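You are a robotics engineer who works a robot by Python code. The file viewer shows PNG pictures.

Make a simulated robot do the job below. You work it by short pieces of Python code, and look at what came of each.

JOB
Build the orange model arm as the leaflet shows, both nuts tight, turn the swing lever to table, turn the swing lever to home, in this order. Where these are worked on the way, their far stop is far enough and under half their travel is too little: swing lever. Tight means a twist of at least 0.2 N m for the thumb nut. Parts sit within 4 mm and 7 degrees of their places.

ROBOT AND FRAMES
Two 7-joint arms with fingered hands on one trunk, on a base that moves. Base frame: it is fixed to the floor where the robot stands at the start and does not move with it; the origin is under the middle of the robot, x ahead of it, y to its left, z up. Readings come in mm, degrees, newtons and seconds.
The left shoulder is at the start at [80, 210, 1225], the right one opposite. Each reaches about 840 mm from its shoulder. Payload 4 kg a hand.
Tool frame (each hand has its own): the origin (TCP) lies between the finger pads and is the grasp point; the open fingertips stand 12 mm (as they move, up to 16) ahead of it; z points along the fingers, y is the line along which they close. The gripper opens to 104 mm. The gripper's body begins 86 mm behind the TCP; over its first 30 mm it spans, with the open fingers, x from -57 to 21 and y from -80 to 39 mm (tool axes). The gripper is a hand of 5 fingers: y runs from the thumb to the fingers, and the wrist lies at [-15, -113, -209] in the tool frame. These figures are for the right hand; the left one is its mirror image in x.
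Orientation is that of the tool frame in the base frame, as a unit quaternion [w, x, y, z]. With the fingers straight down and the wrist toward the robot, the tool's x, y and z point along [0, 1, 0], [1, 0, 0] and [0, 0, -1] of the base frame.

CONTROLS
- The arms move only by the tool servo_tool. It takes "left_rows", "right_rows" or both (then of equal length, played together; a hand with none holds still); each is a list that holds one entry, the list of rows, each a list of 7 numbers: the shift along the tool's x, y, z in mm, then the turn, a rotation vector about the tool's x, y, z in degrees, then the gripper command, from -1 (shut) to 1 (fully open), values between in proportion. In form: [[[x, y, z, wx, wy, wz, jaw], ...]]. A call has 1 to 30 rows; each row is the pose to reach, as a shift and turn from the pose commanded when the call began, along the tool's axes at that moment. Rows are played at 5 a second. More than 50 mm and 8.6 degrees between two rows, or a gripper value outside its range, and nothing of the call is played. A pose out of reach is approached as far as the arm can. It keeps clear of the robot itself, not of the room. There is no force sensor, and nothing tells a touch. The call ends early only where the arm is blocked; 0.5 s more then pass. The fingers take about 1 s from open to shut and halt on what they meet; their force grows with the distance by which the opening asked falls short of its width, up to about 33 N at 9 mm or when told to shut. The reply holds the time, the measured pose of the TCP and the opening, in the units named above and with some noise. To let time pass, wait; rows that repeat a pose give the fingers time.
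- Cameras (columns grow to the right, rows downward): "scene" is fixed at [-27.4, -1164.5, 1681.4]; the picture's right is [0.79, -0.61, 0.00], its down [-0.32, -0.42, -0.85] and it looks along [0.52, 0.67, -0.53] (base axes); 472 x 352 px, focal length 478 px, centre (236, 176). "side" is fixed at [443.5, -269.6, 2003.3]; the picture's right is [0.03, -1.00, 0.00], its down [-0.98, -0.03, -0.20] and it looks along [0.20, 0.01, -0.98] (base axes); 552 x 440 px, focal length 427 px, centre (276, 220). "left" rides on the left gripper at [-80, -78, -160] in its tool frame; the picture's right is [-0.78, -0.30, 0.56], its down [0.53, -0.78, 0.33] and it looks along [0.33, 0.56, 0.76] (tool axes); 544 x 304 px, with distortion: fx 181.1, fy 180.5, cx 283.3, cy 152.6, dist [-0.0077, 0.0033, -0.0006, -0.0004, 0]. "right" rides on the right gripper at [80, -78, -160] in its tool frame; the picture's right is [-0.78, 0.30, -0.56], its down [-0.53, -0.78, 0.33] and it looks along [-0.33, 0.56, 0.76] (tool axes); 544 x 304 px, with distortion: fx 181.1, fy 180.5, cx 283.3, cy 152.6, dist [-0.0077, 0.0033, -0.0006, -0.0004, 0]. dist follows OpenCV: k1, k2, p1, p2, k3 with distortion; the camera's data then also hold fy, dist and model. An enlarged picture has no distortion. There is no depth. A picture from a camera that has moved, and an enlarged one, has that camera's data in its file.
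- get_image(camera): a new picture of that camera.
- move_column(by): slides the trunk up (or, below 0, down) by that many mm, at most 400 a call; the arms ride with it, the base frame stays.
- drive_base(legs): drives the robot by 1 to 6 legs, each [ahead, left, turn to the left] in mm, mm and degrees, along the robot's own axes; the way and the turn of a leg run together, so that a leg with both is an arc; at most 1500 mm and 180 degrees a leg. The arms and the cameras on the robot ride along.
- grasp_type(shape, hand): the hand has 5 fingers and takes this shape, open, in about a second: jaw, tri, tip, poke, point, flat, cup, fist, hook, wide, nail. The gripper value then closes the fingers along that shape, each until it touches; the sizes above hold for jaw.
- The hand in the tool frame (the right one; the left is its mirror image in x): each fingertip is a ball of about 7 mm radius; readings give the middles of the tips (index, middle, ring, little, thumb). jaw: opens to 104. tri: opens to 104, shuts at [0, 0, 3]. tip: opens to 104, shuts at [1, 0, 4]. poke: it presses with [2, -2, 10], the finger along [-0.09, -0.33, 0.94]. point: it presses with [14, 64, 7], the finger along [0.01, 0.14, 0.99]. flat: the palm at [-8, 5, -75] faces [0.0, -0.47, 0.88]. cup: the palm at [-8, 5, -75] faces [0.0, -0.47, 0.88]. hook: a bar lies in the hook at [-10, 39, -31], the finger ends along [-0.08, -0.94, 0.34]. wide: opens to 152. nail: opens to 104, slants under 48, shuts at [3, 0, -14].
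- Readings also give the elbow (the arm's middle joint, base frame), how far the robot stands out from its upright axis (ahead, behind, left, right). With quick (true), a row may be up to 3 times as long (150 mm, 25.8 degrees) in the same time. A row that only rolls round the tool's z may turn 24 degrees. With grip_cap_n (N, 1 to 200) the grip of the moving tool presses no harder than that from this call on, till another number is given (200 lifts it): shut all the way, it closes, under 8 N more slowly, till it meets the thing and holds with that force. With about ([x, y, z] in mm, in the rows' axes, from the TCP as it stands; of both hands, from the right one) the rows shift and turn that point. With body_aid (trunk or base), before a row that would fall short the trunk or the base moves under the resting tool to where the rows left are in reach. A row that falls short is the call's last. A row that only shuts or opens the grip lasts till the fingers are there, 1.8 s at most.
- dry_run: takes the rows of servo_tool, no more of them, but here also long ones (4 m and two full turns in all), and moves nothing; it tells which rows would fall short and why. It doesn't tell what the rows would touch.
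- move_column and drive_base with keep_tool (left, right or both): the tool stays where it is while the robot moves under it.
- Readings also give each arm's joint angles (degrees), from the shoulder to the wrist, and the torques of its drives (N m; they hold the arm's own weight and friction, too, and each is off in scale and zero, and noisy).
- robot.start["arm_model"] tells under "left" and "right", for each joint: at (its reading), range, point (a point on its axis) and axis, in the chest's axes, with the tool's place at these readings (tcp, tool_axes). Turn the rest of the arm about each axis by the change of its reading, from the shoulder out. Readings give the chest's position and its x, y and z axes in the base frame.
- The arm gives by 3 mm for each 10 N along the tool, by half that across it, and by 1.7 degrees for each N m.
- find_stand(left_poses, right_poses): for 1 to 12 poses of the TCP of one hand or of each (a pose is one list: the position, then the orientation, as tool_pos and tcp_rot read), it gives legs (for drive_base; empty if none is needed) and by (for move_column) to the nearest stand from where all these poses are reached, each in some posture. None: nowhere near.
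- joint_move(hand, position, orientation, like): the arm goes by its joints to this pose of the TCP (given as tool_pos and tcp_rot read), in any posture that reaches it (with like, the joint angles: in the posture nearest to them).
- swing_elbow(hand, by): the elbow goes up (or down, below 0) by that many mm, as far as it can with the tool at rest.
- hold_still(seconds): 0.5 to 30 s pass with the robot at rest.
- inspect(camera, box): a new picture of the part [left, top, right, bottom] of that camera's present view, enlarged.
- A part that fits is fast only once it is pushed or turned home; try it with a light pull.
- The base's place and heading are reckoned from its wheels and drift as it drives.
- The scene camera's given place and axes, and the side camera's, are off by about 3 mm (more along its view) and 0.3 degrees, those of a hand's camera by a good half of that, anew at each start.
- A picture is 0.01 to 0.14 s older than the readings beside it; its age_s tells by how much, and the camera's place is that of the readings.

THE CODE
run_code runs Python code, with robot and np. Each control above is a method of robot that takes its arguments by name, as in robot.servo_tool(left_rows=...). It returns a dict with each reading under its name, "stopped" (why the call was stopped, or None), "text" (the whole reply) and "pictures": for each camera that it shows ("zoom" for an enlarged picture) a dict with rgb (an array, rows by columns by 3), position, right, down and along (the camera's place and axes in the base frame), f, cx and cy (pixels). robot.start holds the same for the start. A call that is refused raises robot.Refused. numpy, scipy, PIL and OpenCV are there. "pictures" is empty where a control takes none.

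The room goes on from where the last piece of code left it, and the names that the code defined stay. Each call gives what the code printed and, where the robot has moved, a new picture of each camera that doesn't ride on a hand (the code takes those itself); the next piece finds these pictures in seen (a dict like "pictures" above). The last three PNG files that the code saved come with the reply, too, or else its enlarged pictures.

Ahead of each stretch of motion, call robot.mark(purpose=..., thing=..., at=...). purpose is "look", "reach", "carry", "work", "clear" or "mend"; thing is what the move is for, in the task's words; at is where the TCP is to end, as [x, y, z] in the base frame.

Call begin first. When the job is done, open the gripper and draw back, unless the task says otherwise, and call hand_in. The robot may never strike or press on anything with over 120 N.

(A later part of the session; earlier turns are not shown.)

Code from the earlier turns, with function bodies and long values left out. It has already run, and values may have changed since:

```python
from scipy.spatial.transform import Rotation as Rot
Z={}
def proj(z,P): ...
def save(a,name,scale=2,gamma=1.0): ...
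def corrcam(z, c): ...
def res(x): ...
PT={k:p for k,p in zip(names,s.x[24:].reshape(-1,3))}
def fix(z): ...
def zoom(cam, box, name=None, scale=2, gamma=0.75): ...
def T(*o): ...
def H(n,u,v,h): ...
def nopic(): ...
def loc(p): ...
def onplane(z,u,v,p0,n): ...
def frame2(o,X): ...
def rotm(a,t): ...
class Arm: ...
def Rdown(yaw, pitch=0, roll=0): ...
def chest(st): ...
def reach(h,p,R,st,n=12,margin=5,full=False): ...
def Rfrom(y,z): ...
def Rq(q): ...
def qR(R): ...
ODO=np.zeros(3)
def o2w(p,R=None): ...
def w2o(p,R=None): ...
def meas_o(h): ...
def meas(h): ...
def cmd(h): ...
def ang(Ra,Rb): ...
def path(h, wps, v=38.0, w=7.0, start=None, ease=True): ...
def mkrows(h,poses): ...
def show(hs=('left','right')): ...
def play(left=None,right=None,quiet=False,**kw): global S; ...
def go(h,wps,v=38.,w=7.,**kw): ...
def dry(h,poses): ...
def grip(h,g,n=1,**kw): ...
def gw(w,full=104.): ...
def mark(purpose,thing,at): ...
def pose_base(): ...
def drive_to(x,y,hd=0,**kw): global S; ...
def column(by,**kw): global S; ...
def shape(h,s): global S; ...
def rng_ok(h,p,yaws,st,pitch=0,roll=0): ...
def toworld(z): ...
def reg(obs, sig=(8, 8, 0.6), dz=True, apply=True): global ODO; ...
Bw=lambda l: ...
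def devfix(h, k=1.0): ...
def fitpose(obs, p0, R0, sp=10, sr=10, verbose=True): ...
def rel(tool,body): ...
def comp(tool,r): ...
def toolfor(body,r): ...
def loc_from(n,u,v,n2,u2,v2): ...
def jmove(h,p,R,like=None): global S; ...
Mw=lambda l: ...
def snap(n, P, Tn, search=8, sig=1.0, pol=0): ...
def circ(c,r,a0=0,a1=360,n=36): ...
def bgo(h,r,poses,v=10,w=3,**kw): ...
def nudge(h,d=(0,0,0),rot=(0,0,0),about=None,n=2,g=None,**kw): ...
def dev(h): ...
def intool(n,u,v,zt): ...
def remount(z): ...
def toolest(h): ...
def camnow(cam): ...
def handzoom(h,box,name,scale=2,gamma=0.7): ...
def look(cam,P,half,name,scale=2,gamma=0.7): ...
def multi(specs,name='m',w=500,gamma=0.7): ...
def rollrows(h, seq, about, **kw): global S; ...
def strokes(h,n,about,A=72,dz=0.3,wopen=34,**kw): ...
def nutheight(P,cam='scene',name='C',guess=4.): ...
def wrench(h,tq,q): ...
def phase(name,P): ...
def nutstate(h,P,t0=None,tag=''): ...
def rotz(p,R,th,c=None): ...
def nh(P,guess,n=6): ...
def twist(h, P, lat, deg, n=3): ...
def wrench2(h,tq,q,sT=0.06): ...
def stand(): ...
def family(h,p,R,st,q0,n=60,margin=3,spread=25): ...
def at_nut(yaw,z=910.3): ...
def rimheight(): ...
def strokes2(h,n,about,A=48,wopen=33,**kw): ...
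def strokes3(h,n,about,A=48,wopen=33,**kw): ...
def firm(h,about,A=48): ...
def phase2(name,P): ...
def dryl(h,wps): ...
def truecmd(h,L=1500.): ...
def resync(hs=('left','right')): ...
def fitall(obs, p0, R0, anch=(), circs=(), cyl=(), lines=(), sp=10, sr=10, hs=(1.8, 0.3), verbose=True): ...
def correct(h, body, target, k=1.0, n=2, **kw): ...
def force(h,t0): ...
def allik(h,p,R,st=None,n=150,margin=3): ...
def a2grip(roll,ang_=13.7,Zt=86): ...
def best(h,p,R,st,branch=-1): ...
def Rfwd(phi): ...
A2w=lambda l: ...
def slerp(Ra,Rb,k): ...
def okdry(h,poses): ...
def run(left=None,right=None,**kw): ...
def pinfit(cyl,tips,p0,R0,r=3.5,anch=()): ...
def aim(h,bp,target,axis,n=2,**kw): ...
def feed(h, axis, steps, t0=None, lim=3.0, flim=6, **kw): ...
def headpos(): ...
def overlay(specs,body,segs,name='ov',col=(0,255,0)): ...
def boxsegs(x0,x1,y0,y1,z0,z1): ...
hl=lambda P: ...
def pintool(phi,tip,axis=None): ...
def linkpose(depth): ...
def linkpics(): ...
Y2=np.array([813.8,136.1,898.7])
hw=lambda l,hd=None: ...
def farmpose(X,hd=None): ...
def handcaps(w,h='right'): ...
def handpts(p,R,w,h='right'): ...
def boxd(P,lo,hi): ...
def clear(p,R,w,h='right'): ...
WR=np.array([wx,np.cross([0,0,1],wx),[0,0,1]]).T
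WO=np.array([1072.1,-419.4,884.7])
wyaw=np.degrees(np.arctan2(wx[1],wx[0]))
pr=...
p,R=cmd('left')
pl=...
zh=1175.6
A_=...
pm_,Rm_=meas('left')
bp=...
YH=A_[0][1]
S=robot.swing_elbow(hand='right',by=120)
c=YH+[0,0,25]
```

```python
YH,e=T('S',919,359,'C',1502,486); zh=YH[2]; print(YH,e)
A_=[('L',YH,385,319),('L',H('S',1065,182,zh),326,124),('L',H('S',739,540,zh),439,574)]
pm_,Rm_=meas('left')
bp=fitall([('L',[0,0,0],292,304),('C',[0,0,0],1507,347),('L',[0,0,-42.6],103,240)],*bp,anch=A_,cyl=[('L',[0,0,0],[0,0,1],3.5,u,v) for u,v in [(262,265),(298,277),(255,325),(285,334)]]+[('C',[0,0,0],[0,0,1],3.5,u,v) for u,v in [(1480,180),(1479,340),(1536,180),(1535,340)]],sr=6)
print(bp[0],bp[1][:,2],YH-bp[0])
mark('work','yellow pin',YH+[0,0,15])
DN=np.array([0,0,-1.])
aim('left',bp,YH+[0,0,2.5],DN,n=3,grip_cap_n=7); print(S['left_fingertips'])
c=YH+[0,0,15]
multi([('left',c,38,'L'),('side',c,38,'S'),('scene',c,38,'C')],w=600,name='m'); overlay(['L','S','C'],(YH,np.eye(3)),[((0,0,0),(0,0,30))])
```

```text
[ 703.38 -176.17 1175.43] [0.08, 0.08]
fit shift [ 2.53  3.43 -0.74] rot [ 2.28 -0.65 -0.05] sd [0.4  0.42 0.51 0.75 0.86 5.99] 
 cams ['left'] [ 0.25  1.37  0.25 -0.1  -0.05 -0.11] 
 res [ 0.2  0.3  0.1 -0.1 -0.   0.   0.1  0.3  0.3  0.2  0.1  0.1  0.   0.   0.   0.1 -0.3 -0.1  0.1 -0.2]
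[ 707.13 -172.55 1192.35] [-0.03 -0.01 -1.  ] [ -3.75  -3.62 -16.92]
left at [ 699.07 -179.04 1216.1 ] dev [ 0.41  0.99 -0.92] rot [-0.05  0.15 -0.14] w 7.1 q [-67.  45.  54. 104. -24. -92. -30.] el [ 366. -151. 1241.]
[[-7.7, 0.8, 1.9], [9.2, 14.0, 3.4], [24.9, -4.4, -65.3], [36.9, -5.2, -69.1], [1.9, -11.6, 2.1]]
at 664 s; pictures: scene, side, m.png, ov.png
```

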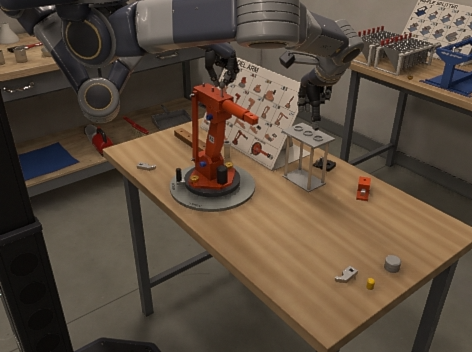

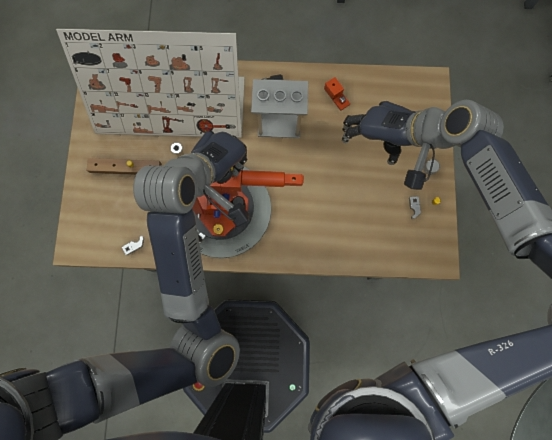

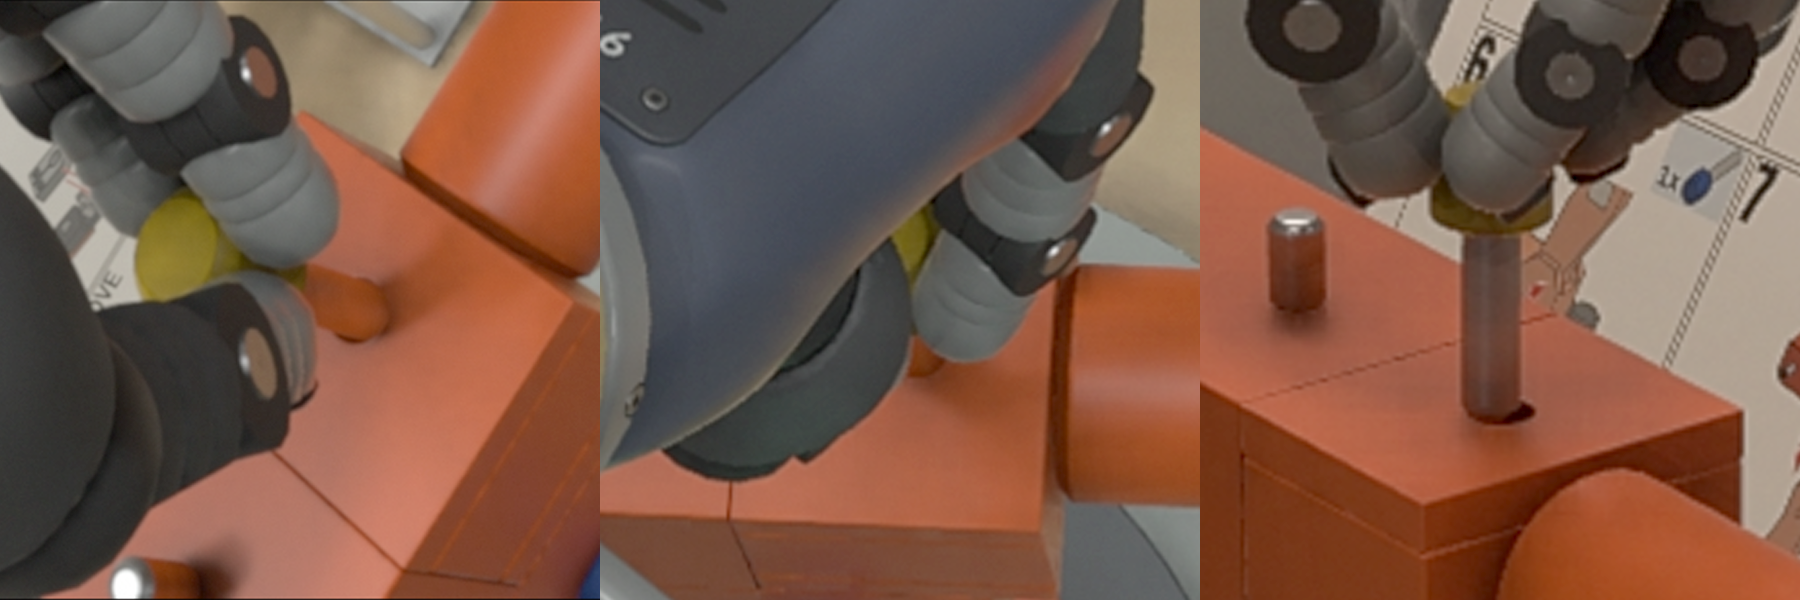

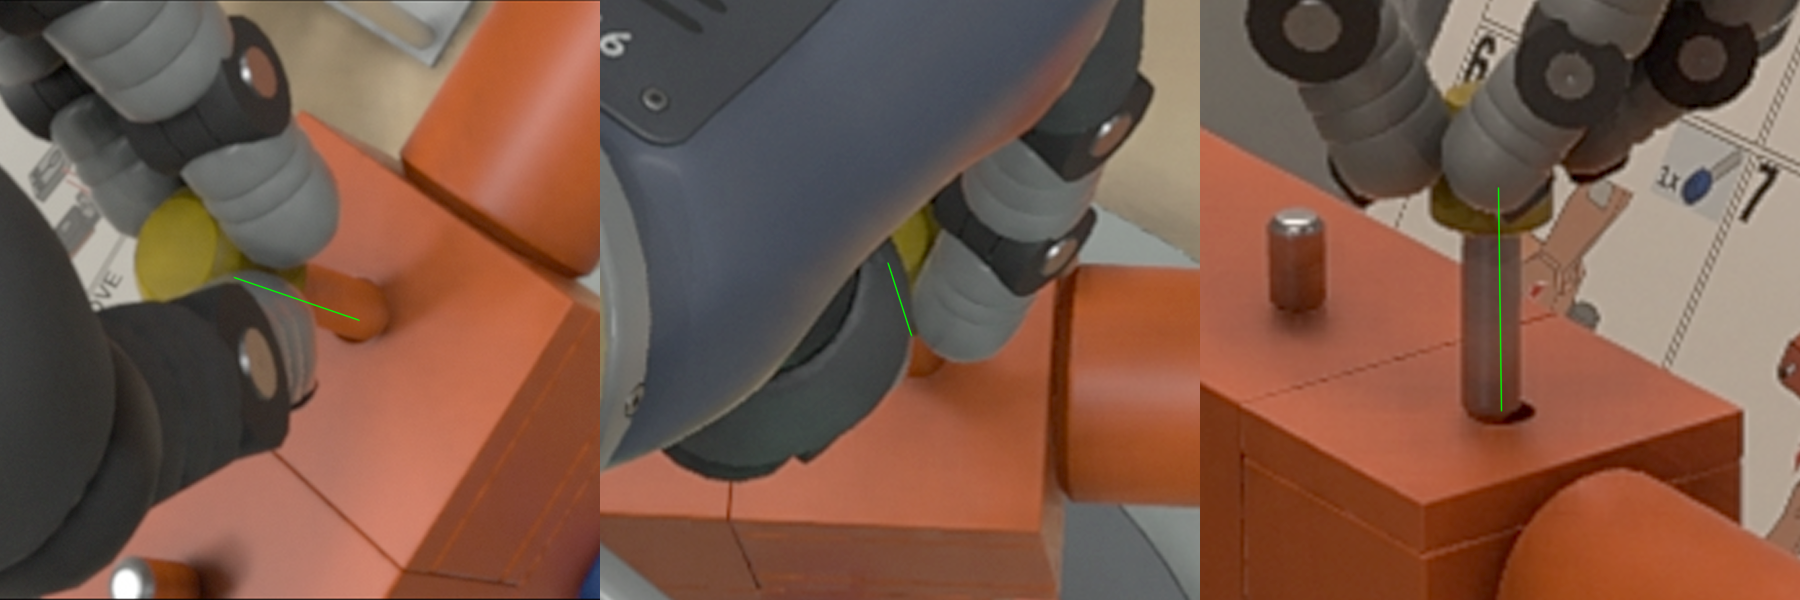

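```python
A_=[('L',H('S',1037,530,zh),577,301),('L',H('S',730,518,zh),402,570),('L',H('C',1742,411,zh),304,113)]
bp=fitall([('C',[0,0,0],1492,416),('L',[0,0,-42.6],176,248)],YH+[0,0,2],bp[1],anch=A_,cyl=[('L',[0,0,0],[0,0,1],3.5,u,v) for u,v in [(312,263),(365,279),(322,328),(350,337)]]+[('C',[0,0,0],[0,0,1],3.5,u,v) for u,v in [(1462,245),(1464,400),(1520,245),(1522,400)]]+[('S',[0,0,0],[0,0,1],3.5,944,358)],sr=6)
print(bp[0],bp[1][:,2],YH-bp[0], 'side tip edge',H('S',920,377,bp[0][2]+1))
```

```text
fit shift [-2.01 -0.71 -1.9 ] rot [ 0.22 -0.61  0.  ] sd [0.54 0.5  0.49 0.82 1.08 6.  ] 
 cams ['left'] [ 0.28  1.13 -0.15 -0.04  0.07  0.03] 
 res [ 0.  -0.   0.1 -0.   0.2  0.6  0.1  0.1  0.2  0.1  0.1  0.3 -0.4 -0.6  0.1  0.2  0.1  0.2 -0.9]
[ 701.37 -176.89 1175.53] [-0.02 -0.01 -1.  ] [ 2.01  0.71 -0.1 ] side tip edge [ 697.57 -177.66 1176.53]
at 664 s; pictures: none, as the robot has not moved
```

```python
nudge('left',[2.1,0.7,0.5],n=2,quiet=True)
t0=np.array(S['left_joint torques'])
ok=feed('left',DN,[5],lim=2.5,flim=3); print(ok,S['left_fingertips'])
multi([('left',c,38,'L'),('side',c,38,'S'),('scene',c,38,'C')],w=600,name='m')
```

```text
fed 5 dev [-1.2  -0.02  1.98] force [ 1.68 -0.11 -5.95]
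False [[-7.0, 0.8, 0.5], [9.1, 13.1, 4.3], [24.9, -4.4, -65.3], [36.9, -5.2, -69.1], [1.1, -12.3, 2.8]]
at 666 s; pictures: scene, side, m.png
```

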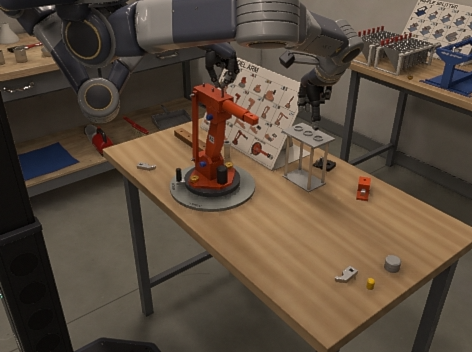

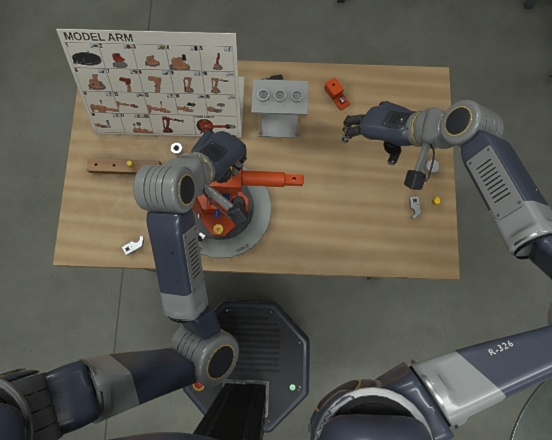

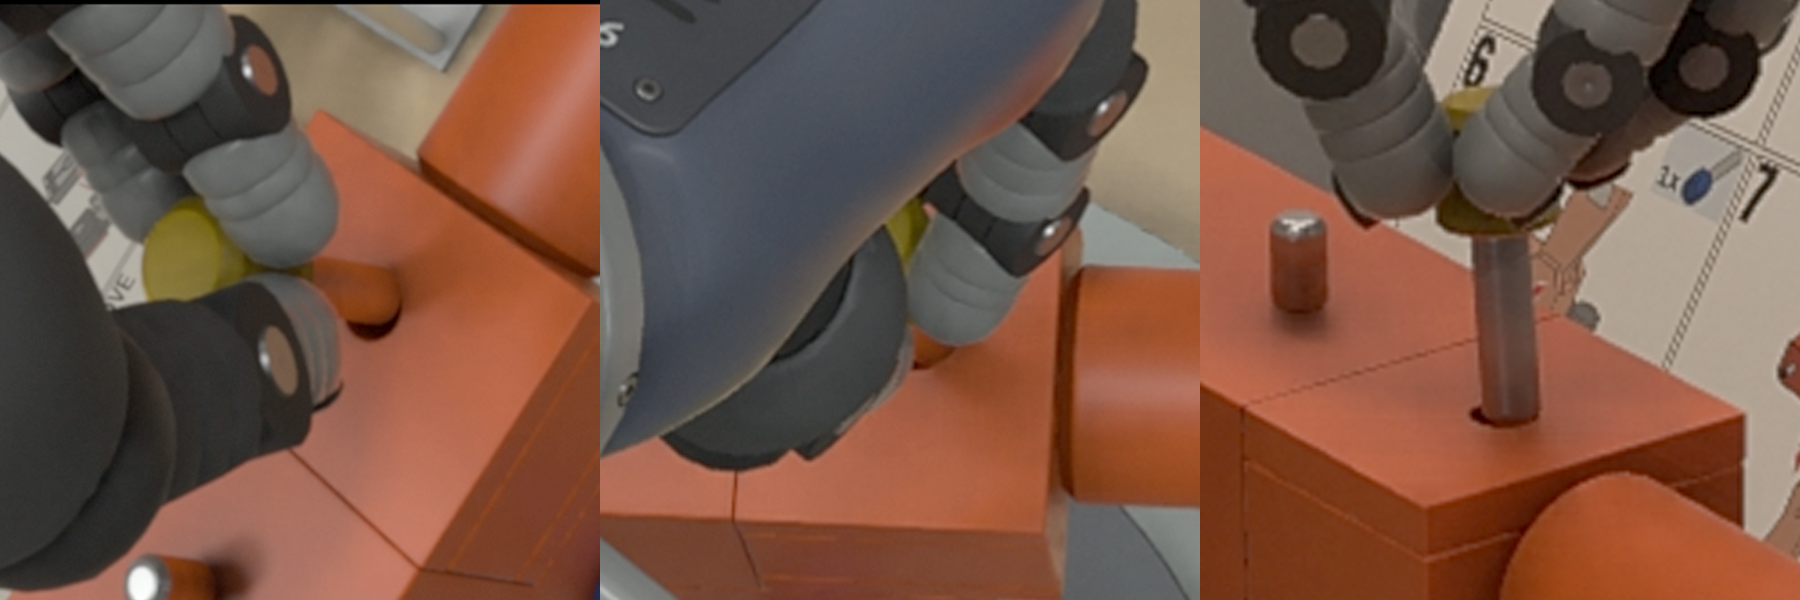

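```python
YH2,e=T('S',915,337,'C',1503,414); print(YH2)
A_=[('L',H('S',1042,534,zh),593,298),('L',H('S',735,518,zh),420,567),('L',H('C',1744,414,zh),319,111)]
bp=fitall([('C',[0,0,0],1511,420),('L',[0,0,-42.6],182,254)],YH,bp[1],anch=A_,cyl=[('L',[0,0,0],[0,0,1],3.5,u,v) for u,v in [(320,256),(380,267),(340,316),(368,324)]]+[('C',[0,0,0],[0,0,1],3.5,u,v) for u,v in [(1472,245),(1481,405),(1529,245),(1539,405)]],sr=6)
hc=H('S',1042,534,zh); print(bp[0],bp[1][:,2],'corner shift',hc-H('S',1037,530,zh), YH-bp[0])
```

```text
[ 703.32 -176.59 1175.18]
fit shift [-0.59 -2.76 -0.16] rot [-3.92 -0.89  0.07] sd [0.66 0.7  0.55 0.98 1.19 6.  ] 
 cams ['left'] [-0.85  0.94 -0.34  0.01  0.02  0.28] 
 res [-0.  -0.   0.   0.  -0.1  0.3 -0.1  0.3  0.1  0.2  0.1  0.2 -0.3  0.3 -0.1  0.2  0.4 -0.9]
[ 702.79 -178.94 1175.27] [-0.   -0.08 -1.  ] corner shift [-0.51 -0.67  0.  ] [0.59 2.76 0.16]
at 666 s; pictures: none, as the robot has not moved
```

```python
mark('mend','yellow pin',cmd('left')[0])
nudge('left',[0,0,3.2],n=1,quiet=True)
nudge('left',[0.2,1.8,0.3],rot=[3.5,0,0],about=bp[0],n=2,quiet=True); print(dev('left'),S['left_fingertips'])
multi([('left',c,38,'L'),('side',c,38,'S'),('scene',c,38,'C')],w=600,name='m')
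```

```text
[0.8  0.52 0.28] [[-6.8, 1.6, 1.7], [9.1, 13.1, 4.3], [25.2, -5.4, -63.3], [36.1, -4.8, -68.8], [0.0, -12.1, 3.0]]
at 667 s; pictures: scene, side, m.png
```

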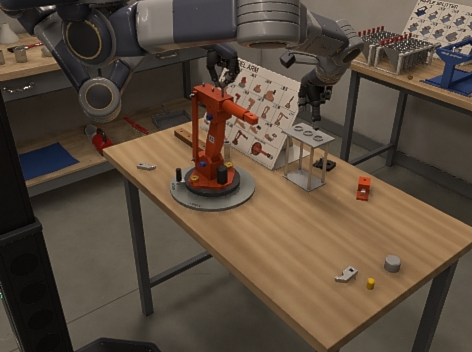

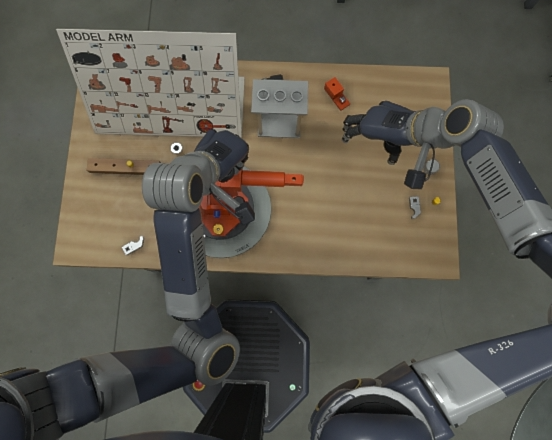

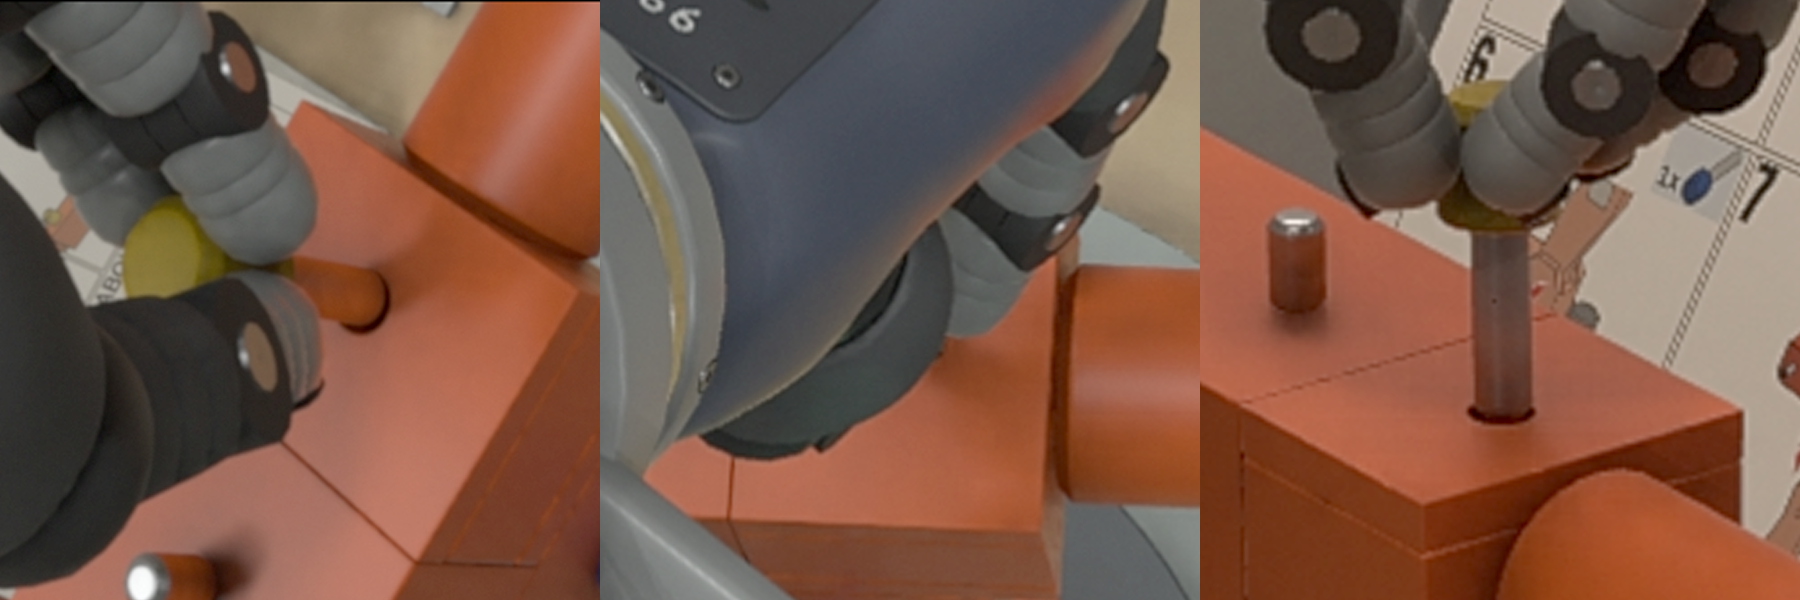

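```python
mark('work','yellow pin',cmd('left')[0]+DN*26)
t0=np.array(S['left_joint torques'])
ok=feed('left',DN,[5,6,12],lim=2.5,flim=3.5); print(ok,S['left_fingertips'])
multi([('left',c,38,'L'),('side',c,38,'S'),('scene',c,38,'C')],w=600,name='m')
```

```text
fed 5 dev [-0.4   0.04 -1.32] force [ 0.17  0.04 -0.92]
fed 6 dev [ 0.59 -0.68 -0.12] force [0.56 0.52 0.23]
fed 12 dev [-1.4   0.25 -0.12] force [-0.87  0.77 -0.51]
True [[-6.8, 1.6, 1.7], [9.1, 13.1, 4.3], [25.2, -5.4, -63.3], [36.7, -6.3, -68.5], [1.1, -11.8, 3.2]]
at 670 s; pictures: scene, side, m.png
```

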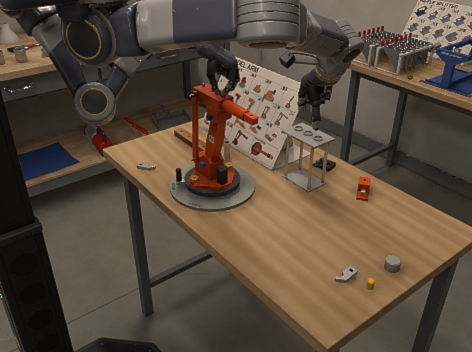

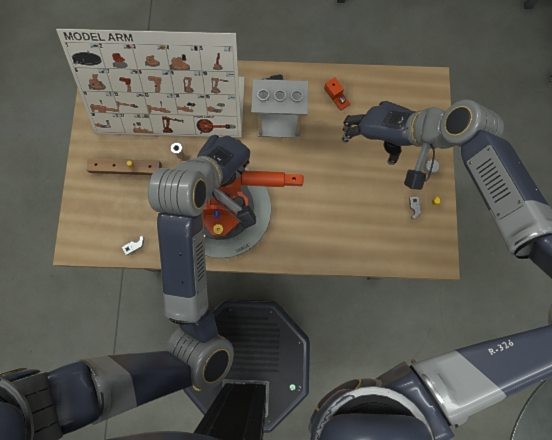

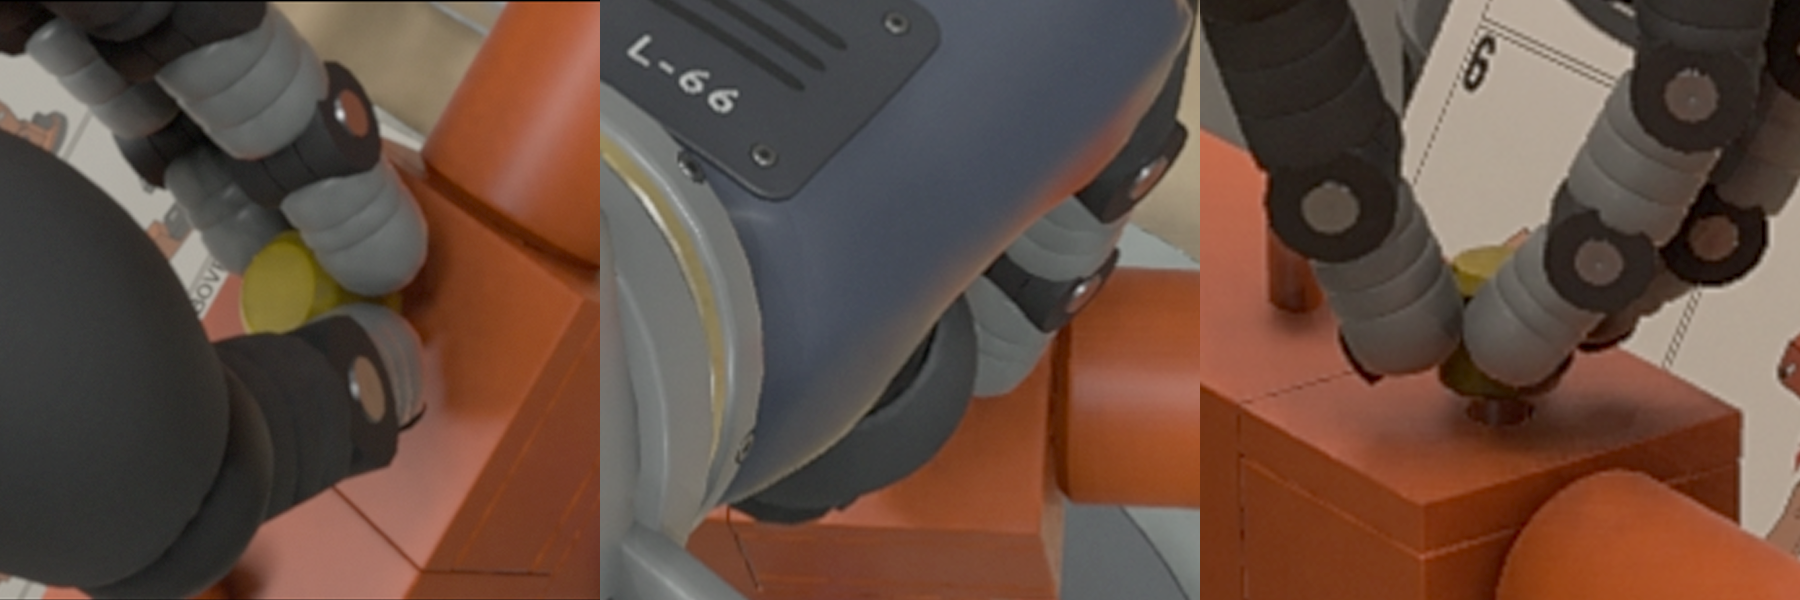

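```python
nudge('left',DN*6,n=2,quiet=True); print(dev('left'),force('left',t0))
p,R=cmd('left'); mark('clear','yellow pin',[580,270,1150])
q_=p+[0,0,1.5]
play(left=[(q_,R,gw(18)),(q_,R,gw(30)),(q_,R,gw(30))],quiet=True,grip_cap_n=20)
pl=path('left',[(q_+[0,2,38],R,gw(34),16),(np.array([690,-40,1262.]),Rdown(-22),gw(34)),(np.array([630,160,1205.]),Rdown(-12),gw(34)),(np.array([590,270,1150.]),Rdown(-5),gw(34))])
print(len(pl)); run(left=pl)
multi([('side',YH+[0,-60,0],110,'S'),('scene',YH+[0,-60,0],110,'C')],w=800,name='m')
def atstand(P,st):
    s0=stand(); a=np.radians(st[2]-s0[2]); d=np.array(P,float)-[s0[0],s0[1],s0[3]]
    return (np.array([st[0],st[1],st[3]])+Rot.from_euler('z',a).as_matrix()@d).round()
for st in [(480,-410,35,1280),(480,-430,40,1280)]:
    print(st,[atstand(P,st) for P in (meas('left')[0],o2w(S['left_elbow']),meas('right')[0],o2w(S['right_elbow']))])
```

```text
[-0.81 -0.66  1.28] [ 0.83  1.19 -4.74]
17
left at [ 589.9   268.85 1149.1 ] dev [-0.1  -1.15 -0.9 ] rot [-0.17 -0.15 -0.11] w 34.0 q [  -1.   42.   77.  108.   -4. -111.  -82.] el [ 493.   24. 1234.]
(480, -410, 35, 1280) [array([535., 157., 968.]), array([ 599.,  -99., 1054.]), array([1087., -332., 1018.]), array([ 931., -666., 1335.])]
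(480, -430, 40, 1280) [array([485., 140., 968.]), array([ 571., -110., 1054.]), array([1078., -300., 1018.]), array([ 952., -646., 1335.])]
at 676 s; pictures: scene, side, m.png
```

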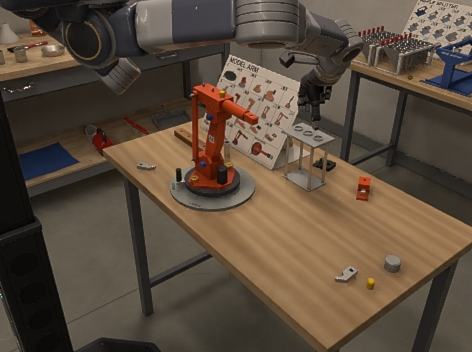

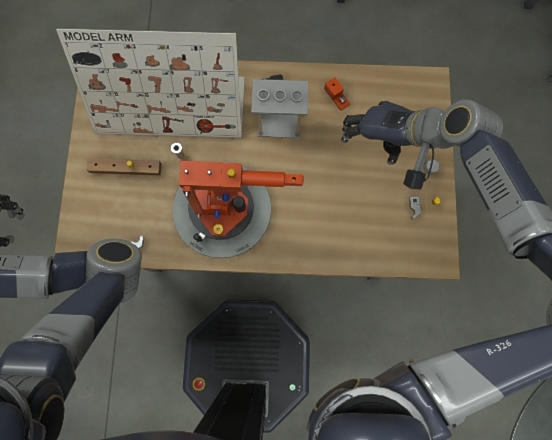

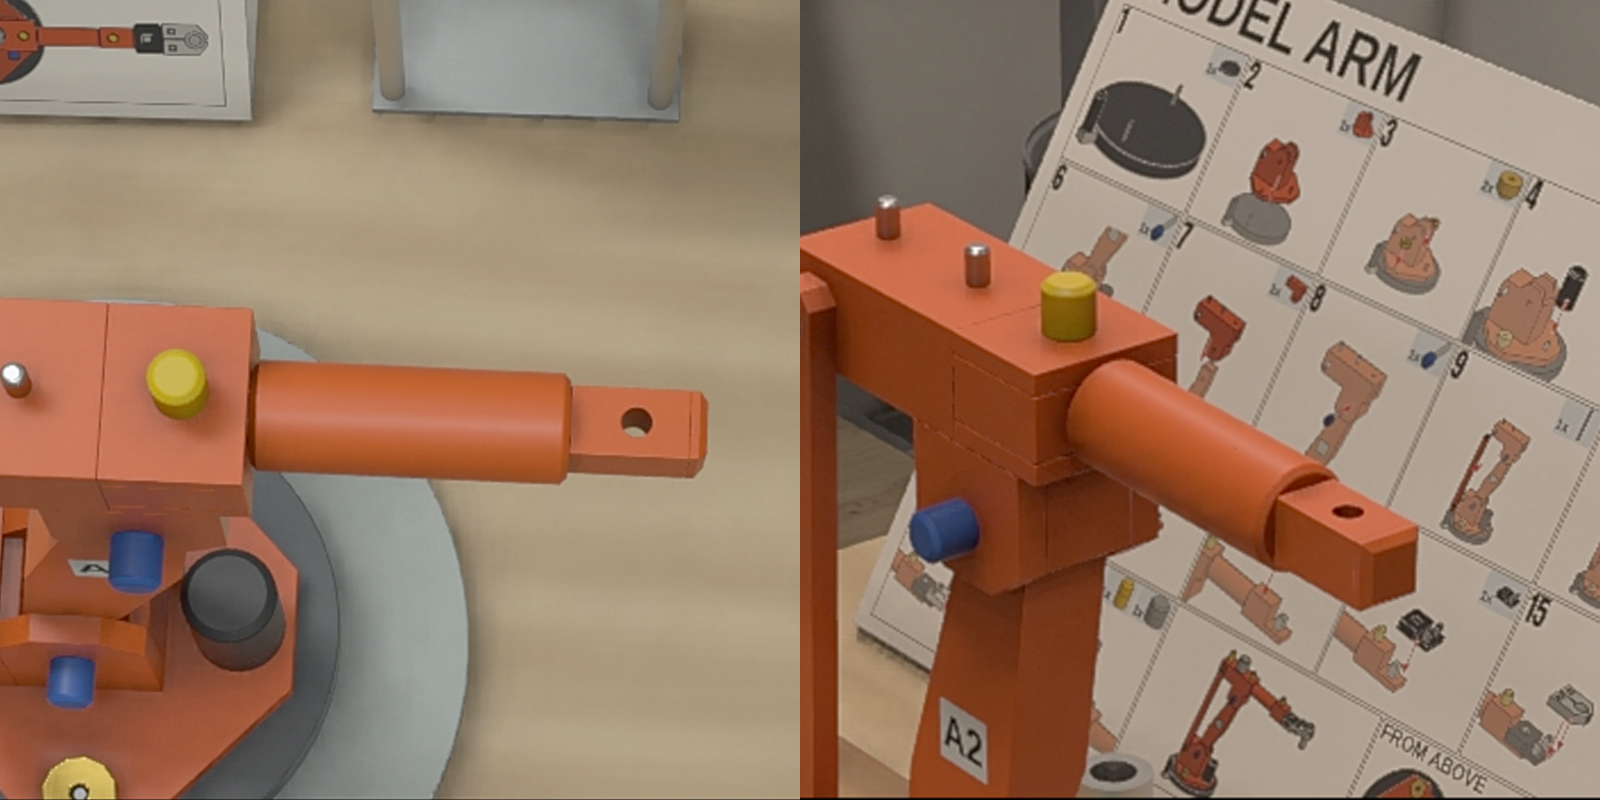

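```python
RW=Rdown(wyaw+90,0,35); gpW=WO+WR@[6,0,-13]
for st in [(380,-330,20,1460),(350,-300,35,1460),(400,-330,15,1460),(400,-280,15,1460)]:
    o=allik('right',gpW,RW,st,n=200); o=o[o[:,5]<0]
    print(st,[atstand(P,st) for P in (o2w(S['left_elbow']),meas('right')[0],o2w(S['right_elbow']))]); print(o[::max(1,len(o)//7)].round())
RWp=Rdown(0,0,35)
for st in [(218,-163,0,1460),(218,-230,0,1460),(180,-230,0,1460)]:
    print(st,best('right',[703,-307,1162],RWp,st),best('right',[703,-352,1162],RWp,st),best('left',Y2,Rdown(-20),st),best('left',[703,-301,1190],Rdown(-20),st))
```

```text
(380, -330, 20, 1460) [array([ 575.,  -61., 1234.]), array([ 986., -412., 1198.]), array([ 750., -694., 1515.])]
[[  27.   45. -113.   30.    0.  -38.  169.  743. -544. 1256.]
 [  29.   39.  -90.   30.  -16.  -37.  159.  712. -548. 1228.]
 [  27.   35.  -72.   30.  -27.  -36.  151.  689. -540. 1210.]
 [  26.   33.  -63.   30.  -32.  -35.  149.  680. -534. 1204.]
 [  16.   28.  -28.   30.  -51.  -30.  139.  652. -501. 1187.]
 [   9.   27.   -8.   30.  -60.  -27.  135.  643. -480. 1184.]
 [ -15.   45.  113.   30.  144.  -10. -169.  696. -359. 1256.]
 [ -10.   51.  135.   30.  101.  -15. -152.  730. -366. 1283.]]
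(350, -300, 35, 1460) [array([ 469.,   11., 1234.]), array([ 957., -222., 1198.]), array([ 801., -556., 1515.])]
[[  58.   45. -116.   37.   -9.  -35.  169.  731. -529. 1256.]
 [  60.   43. -109.   37.  -13.  -34.  164.  718. -530. 1245.]
 [  49.   23.  -35.   37.  -46.  -24.  127.  636. -461. 1179.]
 [  26.   22.   13.   37.  -57.  -17.  111.  628. -406. 1175.]
 [   3.   34.   83.   37.  -42.   -2.   46.  666. -321. 1210.]
 [   3.   36.   89.   37.    3.   -2.   -5.  673. -315. 1217.]
 [   3.   38.   95.   37.   48.   -3.  -55.  682. -310. 1224.]]
(400, -330, 15, 1460) [array([ 618.,  -79., 1234.]), array([ 997., -465., 1198.]), array([ 736., -725., 1515.])]
[[  20.   45. -112.   30.    1.  -40.  169.  747. -550. 1255.]
 [  20.   33.  -67.   30.  -30.  -37.  151.  689. -545. 1206.]
 [  16.   30.  -49.   30.  -40.  -35.  145.  671. -530. 1195.]
 [   7.   27.  -22.   30.  -54.  -31.  138.  652. -503. 1185.]
 [  -7.   27.   14.   30.  -72.  -25.  132.  639. -465. 1184.]
 [ -22.   33.   63.   30. -107.  -16.  132.  645. -405. 1203.]
 [ -23.   35.   73.   30. -120.  -13.  136.  651. -394. 1211.]
 [ -18.   51.  134.   30.  108.  -16. -155.  727. -369. 1282.]]
(400, -280, 15, 1460) [array([ 618.,  -29., 1234.]), array([ 997., -415., 1198.]), array([ 736., -675., 1515.])]
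[[  31.   45. -115.   34.   -5.  -37.  169.  738. -538. 1256.]
 [  33.   33.  -77.   34.  -28.  -34.  149.  681. -529. 1208.]
 [  24.   26.  -41.   34.  -45.  -28.  136.  648. -493. 1185.]
 [   5.   23.    3.   34.  -61.  -22.  124.  632. -443. 1178.]
 [ -12.   27.   44.   34.  -79.  -15.  116.  634. -394. 1186.]
 [ -18.   31.   66.   34.  -94.   -9.  114.  646. -366. 1199.]
 [ -19.   33.   74.   34. -102.   -7.  116.  651. -357. 1205.]
 [ -17.   46.  117.   34.   98.   -8. -128.  710. -328. 1259.]]
(218, -163, 0, 1460) [  62.   21.  -60.  106.   45.  -73.   19.  329. -468. 1177.] [  71.   26.  -63.  103.   54.  -73.   14.  322. -496. 1187.] [  -3.   45.   78.   34.  -10.  -47.  -84.  508.   17. 1247.] [  -3.   79.  -91.   82.   45.  -74.   71.  594.   52. 1406.]
(218, -230, 0, 1460) [  22.   12.  -25.  108.   30.  -76.   21.  337. -464. 1163.] [  67.   28.  -73.  107.   46.  -67.   28.  334. -570. 1192.] [  16.   46.   55.   21.    1.  -46.  -83.  503.   21. 1244.] [   9.   65.  -79.   93.   34.  -81.   58.  563.   43. 1332.]
(180, -230, 0, 1460) [  47.   30.  -62.  100.   40.  -64.   35.  344. -554. 1195.] [  54.   30.  -61.   99.   46.  -66.   27.  330. -563. 1195.] None [   9.   80.  -91.   85.   47.  -69.   63.  548.   48. 1407.]
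at 676 s; pictures: none, as the robot has not moved
```

```python
mark('reach','wrist',gpW)
drive_to(400,-340,22); show(); print(stand())
pm_,Rm_=meas('right')
look('right',[1000,-380,900],230,'R0');
multi([('side',pm_,200,'S'),('scene',pm_,200,'C')],w=700,name='m')
for P_ in (WO,PT['w_peg'],[916.4,-337.1,1017.5],[1004.5,-337.1,1017.5],[1005,-197.9,1017.5],[916.4,-197.7,1017.5]): print(proj(Z['R0'],np.array(P_)))
```

```text
None [435.5, -303.7, 23.4] [438.0, -305.7, 1459.3]
left at [ 606.56  237.41 1147.8 ] dev [0.17 1.39 0.16] rot [ 0.    0.07 -0.  ] w 34.0 q [  -1.   42.   77.  108.   -5. -111.  -82.] el [ 616.  -22. 1232.]
right at [1040.86 -359.19 1199.6 ] dev [1.23 1.02 0.32] rot [-0.01  0.13  0.  ] w 86.0 q [  59.   94. -106.   74.  132.  -53.  -61.] el [ 822. -653. 1487.]
(np.float64(432.16436158569803), np.float64(-304.97521658125015), np.float64(22.58927236613152), 1459.3)
[607.19 408.21]
[537.93 437.14]
[454.99 193.85]
[607.66 248.96]
[679.24  78.76]
[562.77  17.1 ]
at 679 s; pictures: scene, side, R0.png, m.png
```

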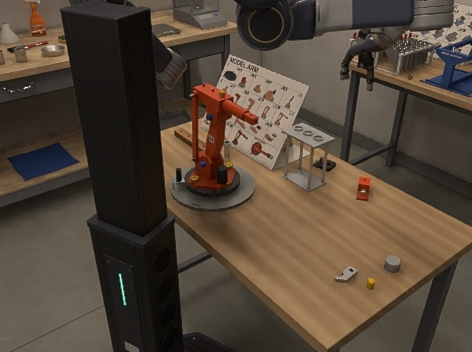

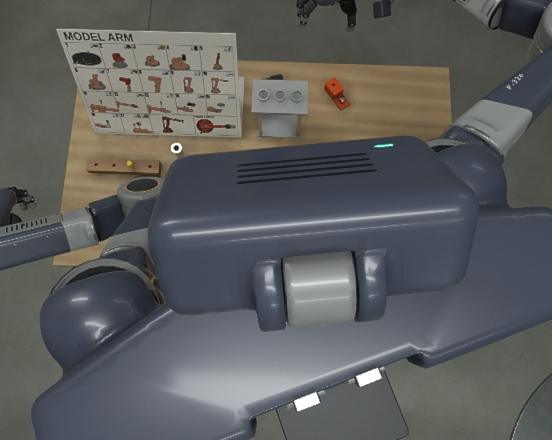

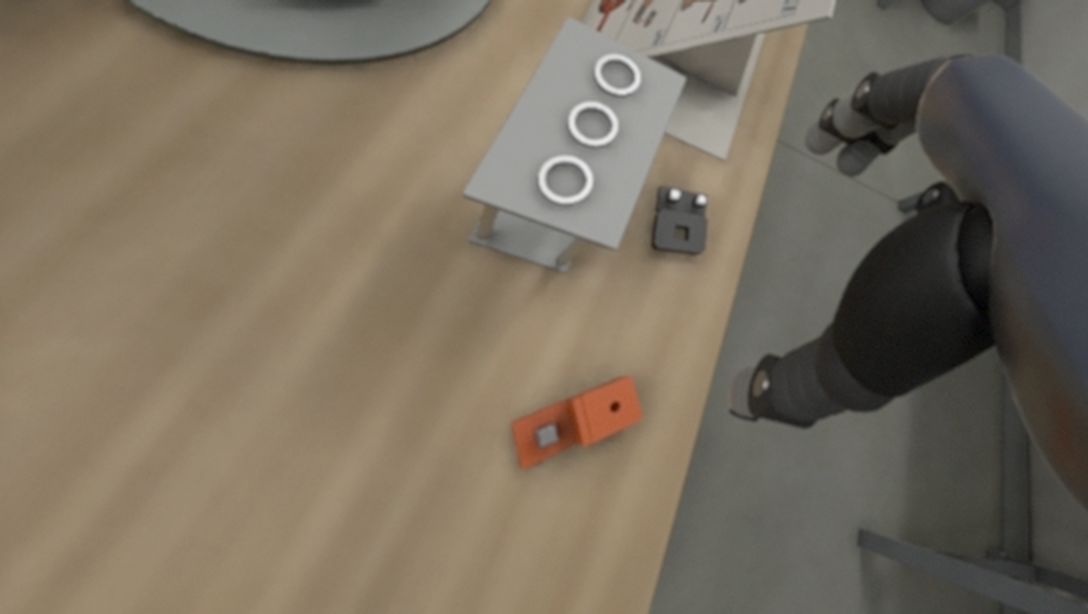

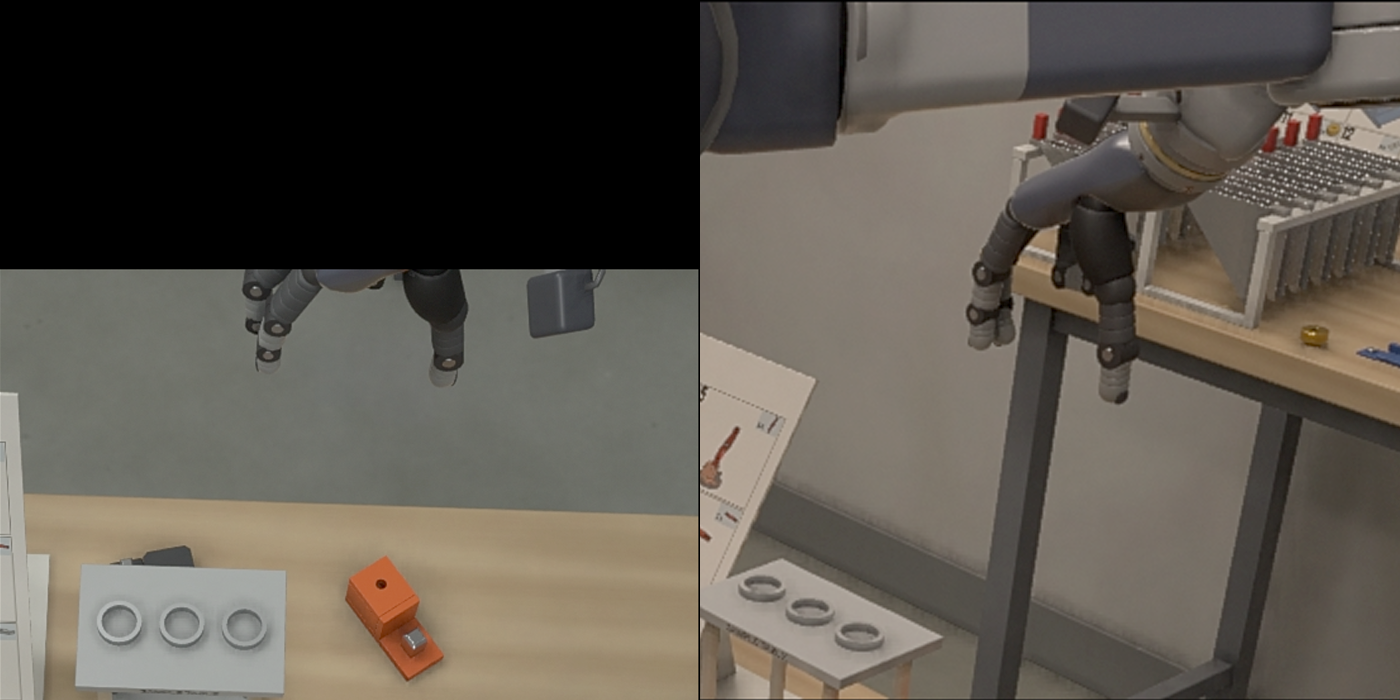

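```python
def drive_to(x,y,hd=0,**kw):
    global S
    b=pose_base(); t=w2o([x,y,0]); th=np.radians(hd-ODO[2]-b[2]); a=np.radians(b[2])+th/2; d=(t[:2]-b[:2])/np.sinc(th/2/np.pi)
    S=robot.drive_base(legs=[[float(d[0]*np.cos(a)+d[1]*np.sin(a)),float(-d[0]*np.sin(a)+d[1]*np.cos(a)),float(np.degrees(th))]],**kw)
    resync(); print(S['stopped'],np.round(stand(),1))
STC=[np.array(x) for x in ([916.4,-337.1,1017.5],[1004.5,-337.1,1017.5],[1005,-197.9,1017.5],[916.4,-197.7,1017.5])]
reg([('R0',WO,615,406),('R0',PT['w_peg'],547,435),('R0',STC[0],464,194),('R0',STC[1],615,248),('R0',STC[2],686,77),('R0',STC[3],570,18)])
print(stand()); p,R=cmd('right')
Rm1=Rdown(10,0,10)
wps=[(np.array([1065,-420,1090.]),Rm1,gw(70)),(gpW+[-2,-6,95],Rdown(wyaw+90+12,0,31),gw(60)),(gpW+[-8,-8,45],RW,gw(56),20)]
pr=path('right',wps); print(len(pr),dryl('right',[(x[0],x[1]) for x in pr]+[(gpW,RW)]))
print([clear(x[0],x[1],56)[1] for x in pr])
```

```text
ODO [-4.13 -5.69 -1.12 -0.95] res mm [-0.1  0.1 -0.3  0.   0.9 -0.1  0.9 -0.1 -0.7  1.  -0.3 -0.4]
(np.float64(427.7904323611904), np.float64(-304.1191544944194), np.float64(22.27904112583176), 1459.3)
22 every row is in reach
[163.3, 157.3, 151.5, 146.2, 141.5, 137.3, 133.7, 128.6, 120.6, 112.2, 103.3, 94.2, 86.0, 79.2, 73.0, 67.2, 64.1, 62.8, 60.7, 61.1, 57.0, 49.7]
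at 679 s; pictures: scene, side
```

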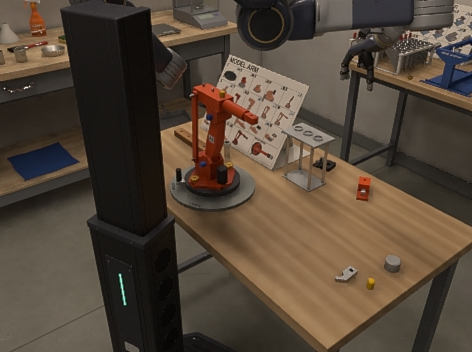

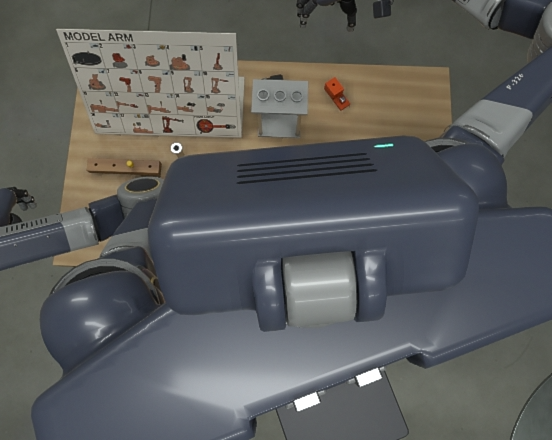

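```python
play(right=pr[:15])
e_=o2w(S['right_elbow']); print('elbow to model',np.linalg.norm(e_-[704,-318,1160]))
if np.linalg.norm(e_-[704,-318,1160])>190:
    play(right=pr[15:]); e_=o2w(S['right_elbow']); print('elbow to model',np.linalg.norm(e_-[704,-318,1160]))
multi([('right',WO+[-15,-10,0],60,'R'),('side',WO+[-50,0,60],130,'S'),('scene',WO+[-50,0,60],150,'C')],w=620,name='m')
WS=boxsegs(-17,27.5,-17.2,17.2,-33.7,0)+boxsegs(27.5,67,-17.2,17.2,-33.7,-25.8)+[((0,0,0),(0,0,4)),((49,0,-25.8),(49,0,-6.7))]
overlay(['R'],(WO,WR),WS); print(proj(Z['R'],WO),proj(Z['R'],PT['w_rl']),proj(Z['R'],PT['w_rr']))
```

```text
right at [1064.43 -425.7  1032.4 ] dev [-0.73 -0.3  -0.22] rot [ 0.    0.07 -0.05] w 64.9 q [  76.   49. -100.   84.   18.  -43.   78.] el [ 712. -663. 1268.]
elbow to model 367.08029276634517
right at [1059.44 -430.2   916.1 ] dev [ 0.23  0.68 -0.6 ] rot [ 0.12  0.11 -0.26] w 56.1 q [ 66.  20. -81.  63. -32. -42. 128.] el [ 651. -551. 1176.]
elbow to model 247.17249438970586
[223.4  281.36] [109.26 340.03] [173.16 182.77]
at 686 s; pictures: scene, side, m.png, ov.png
```

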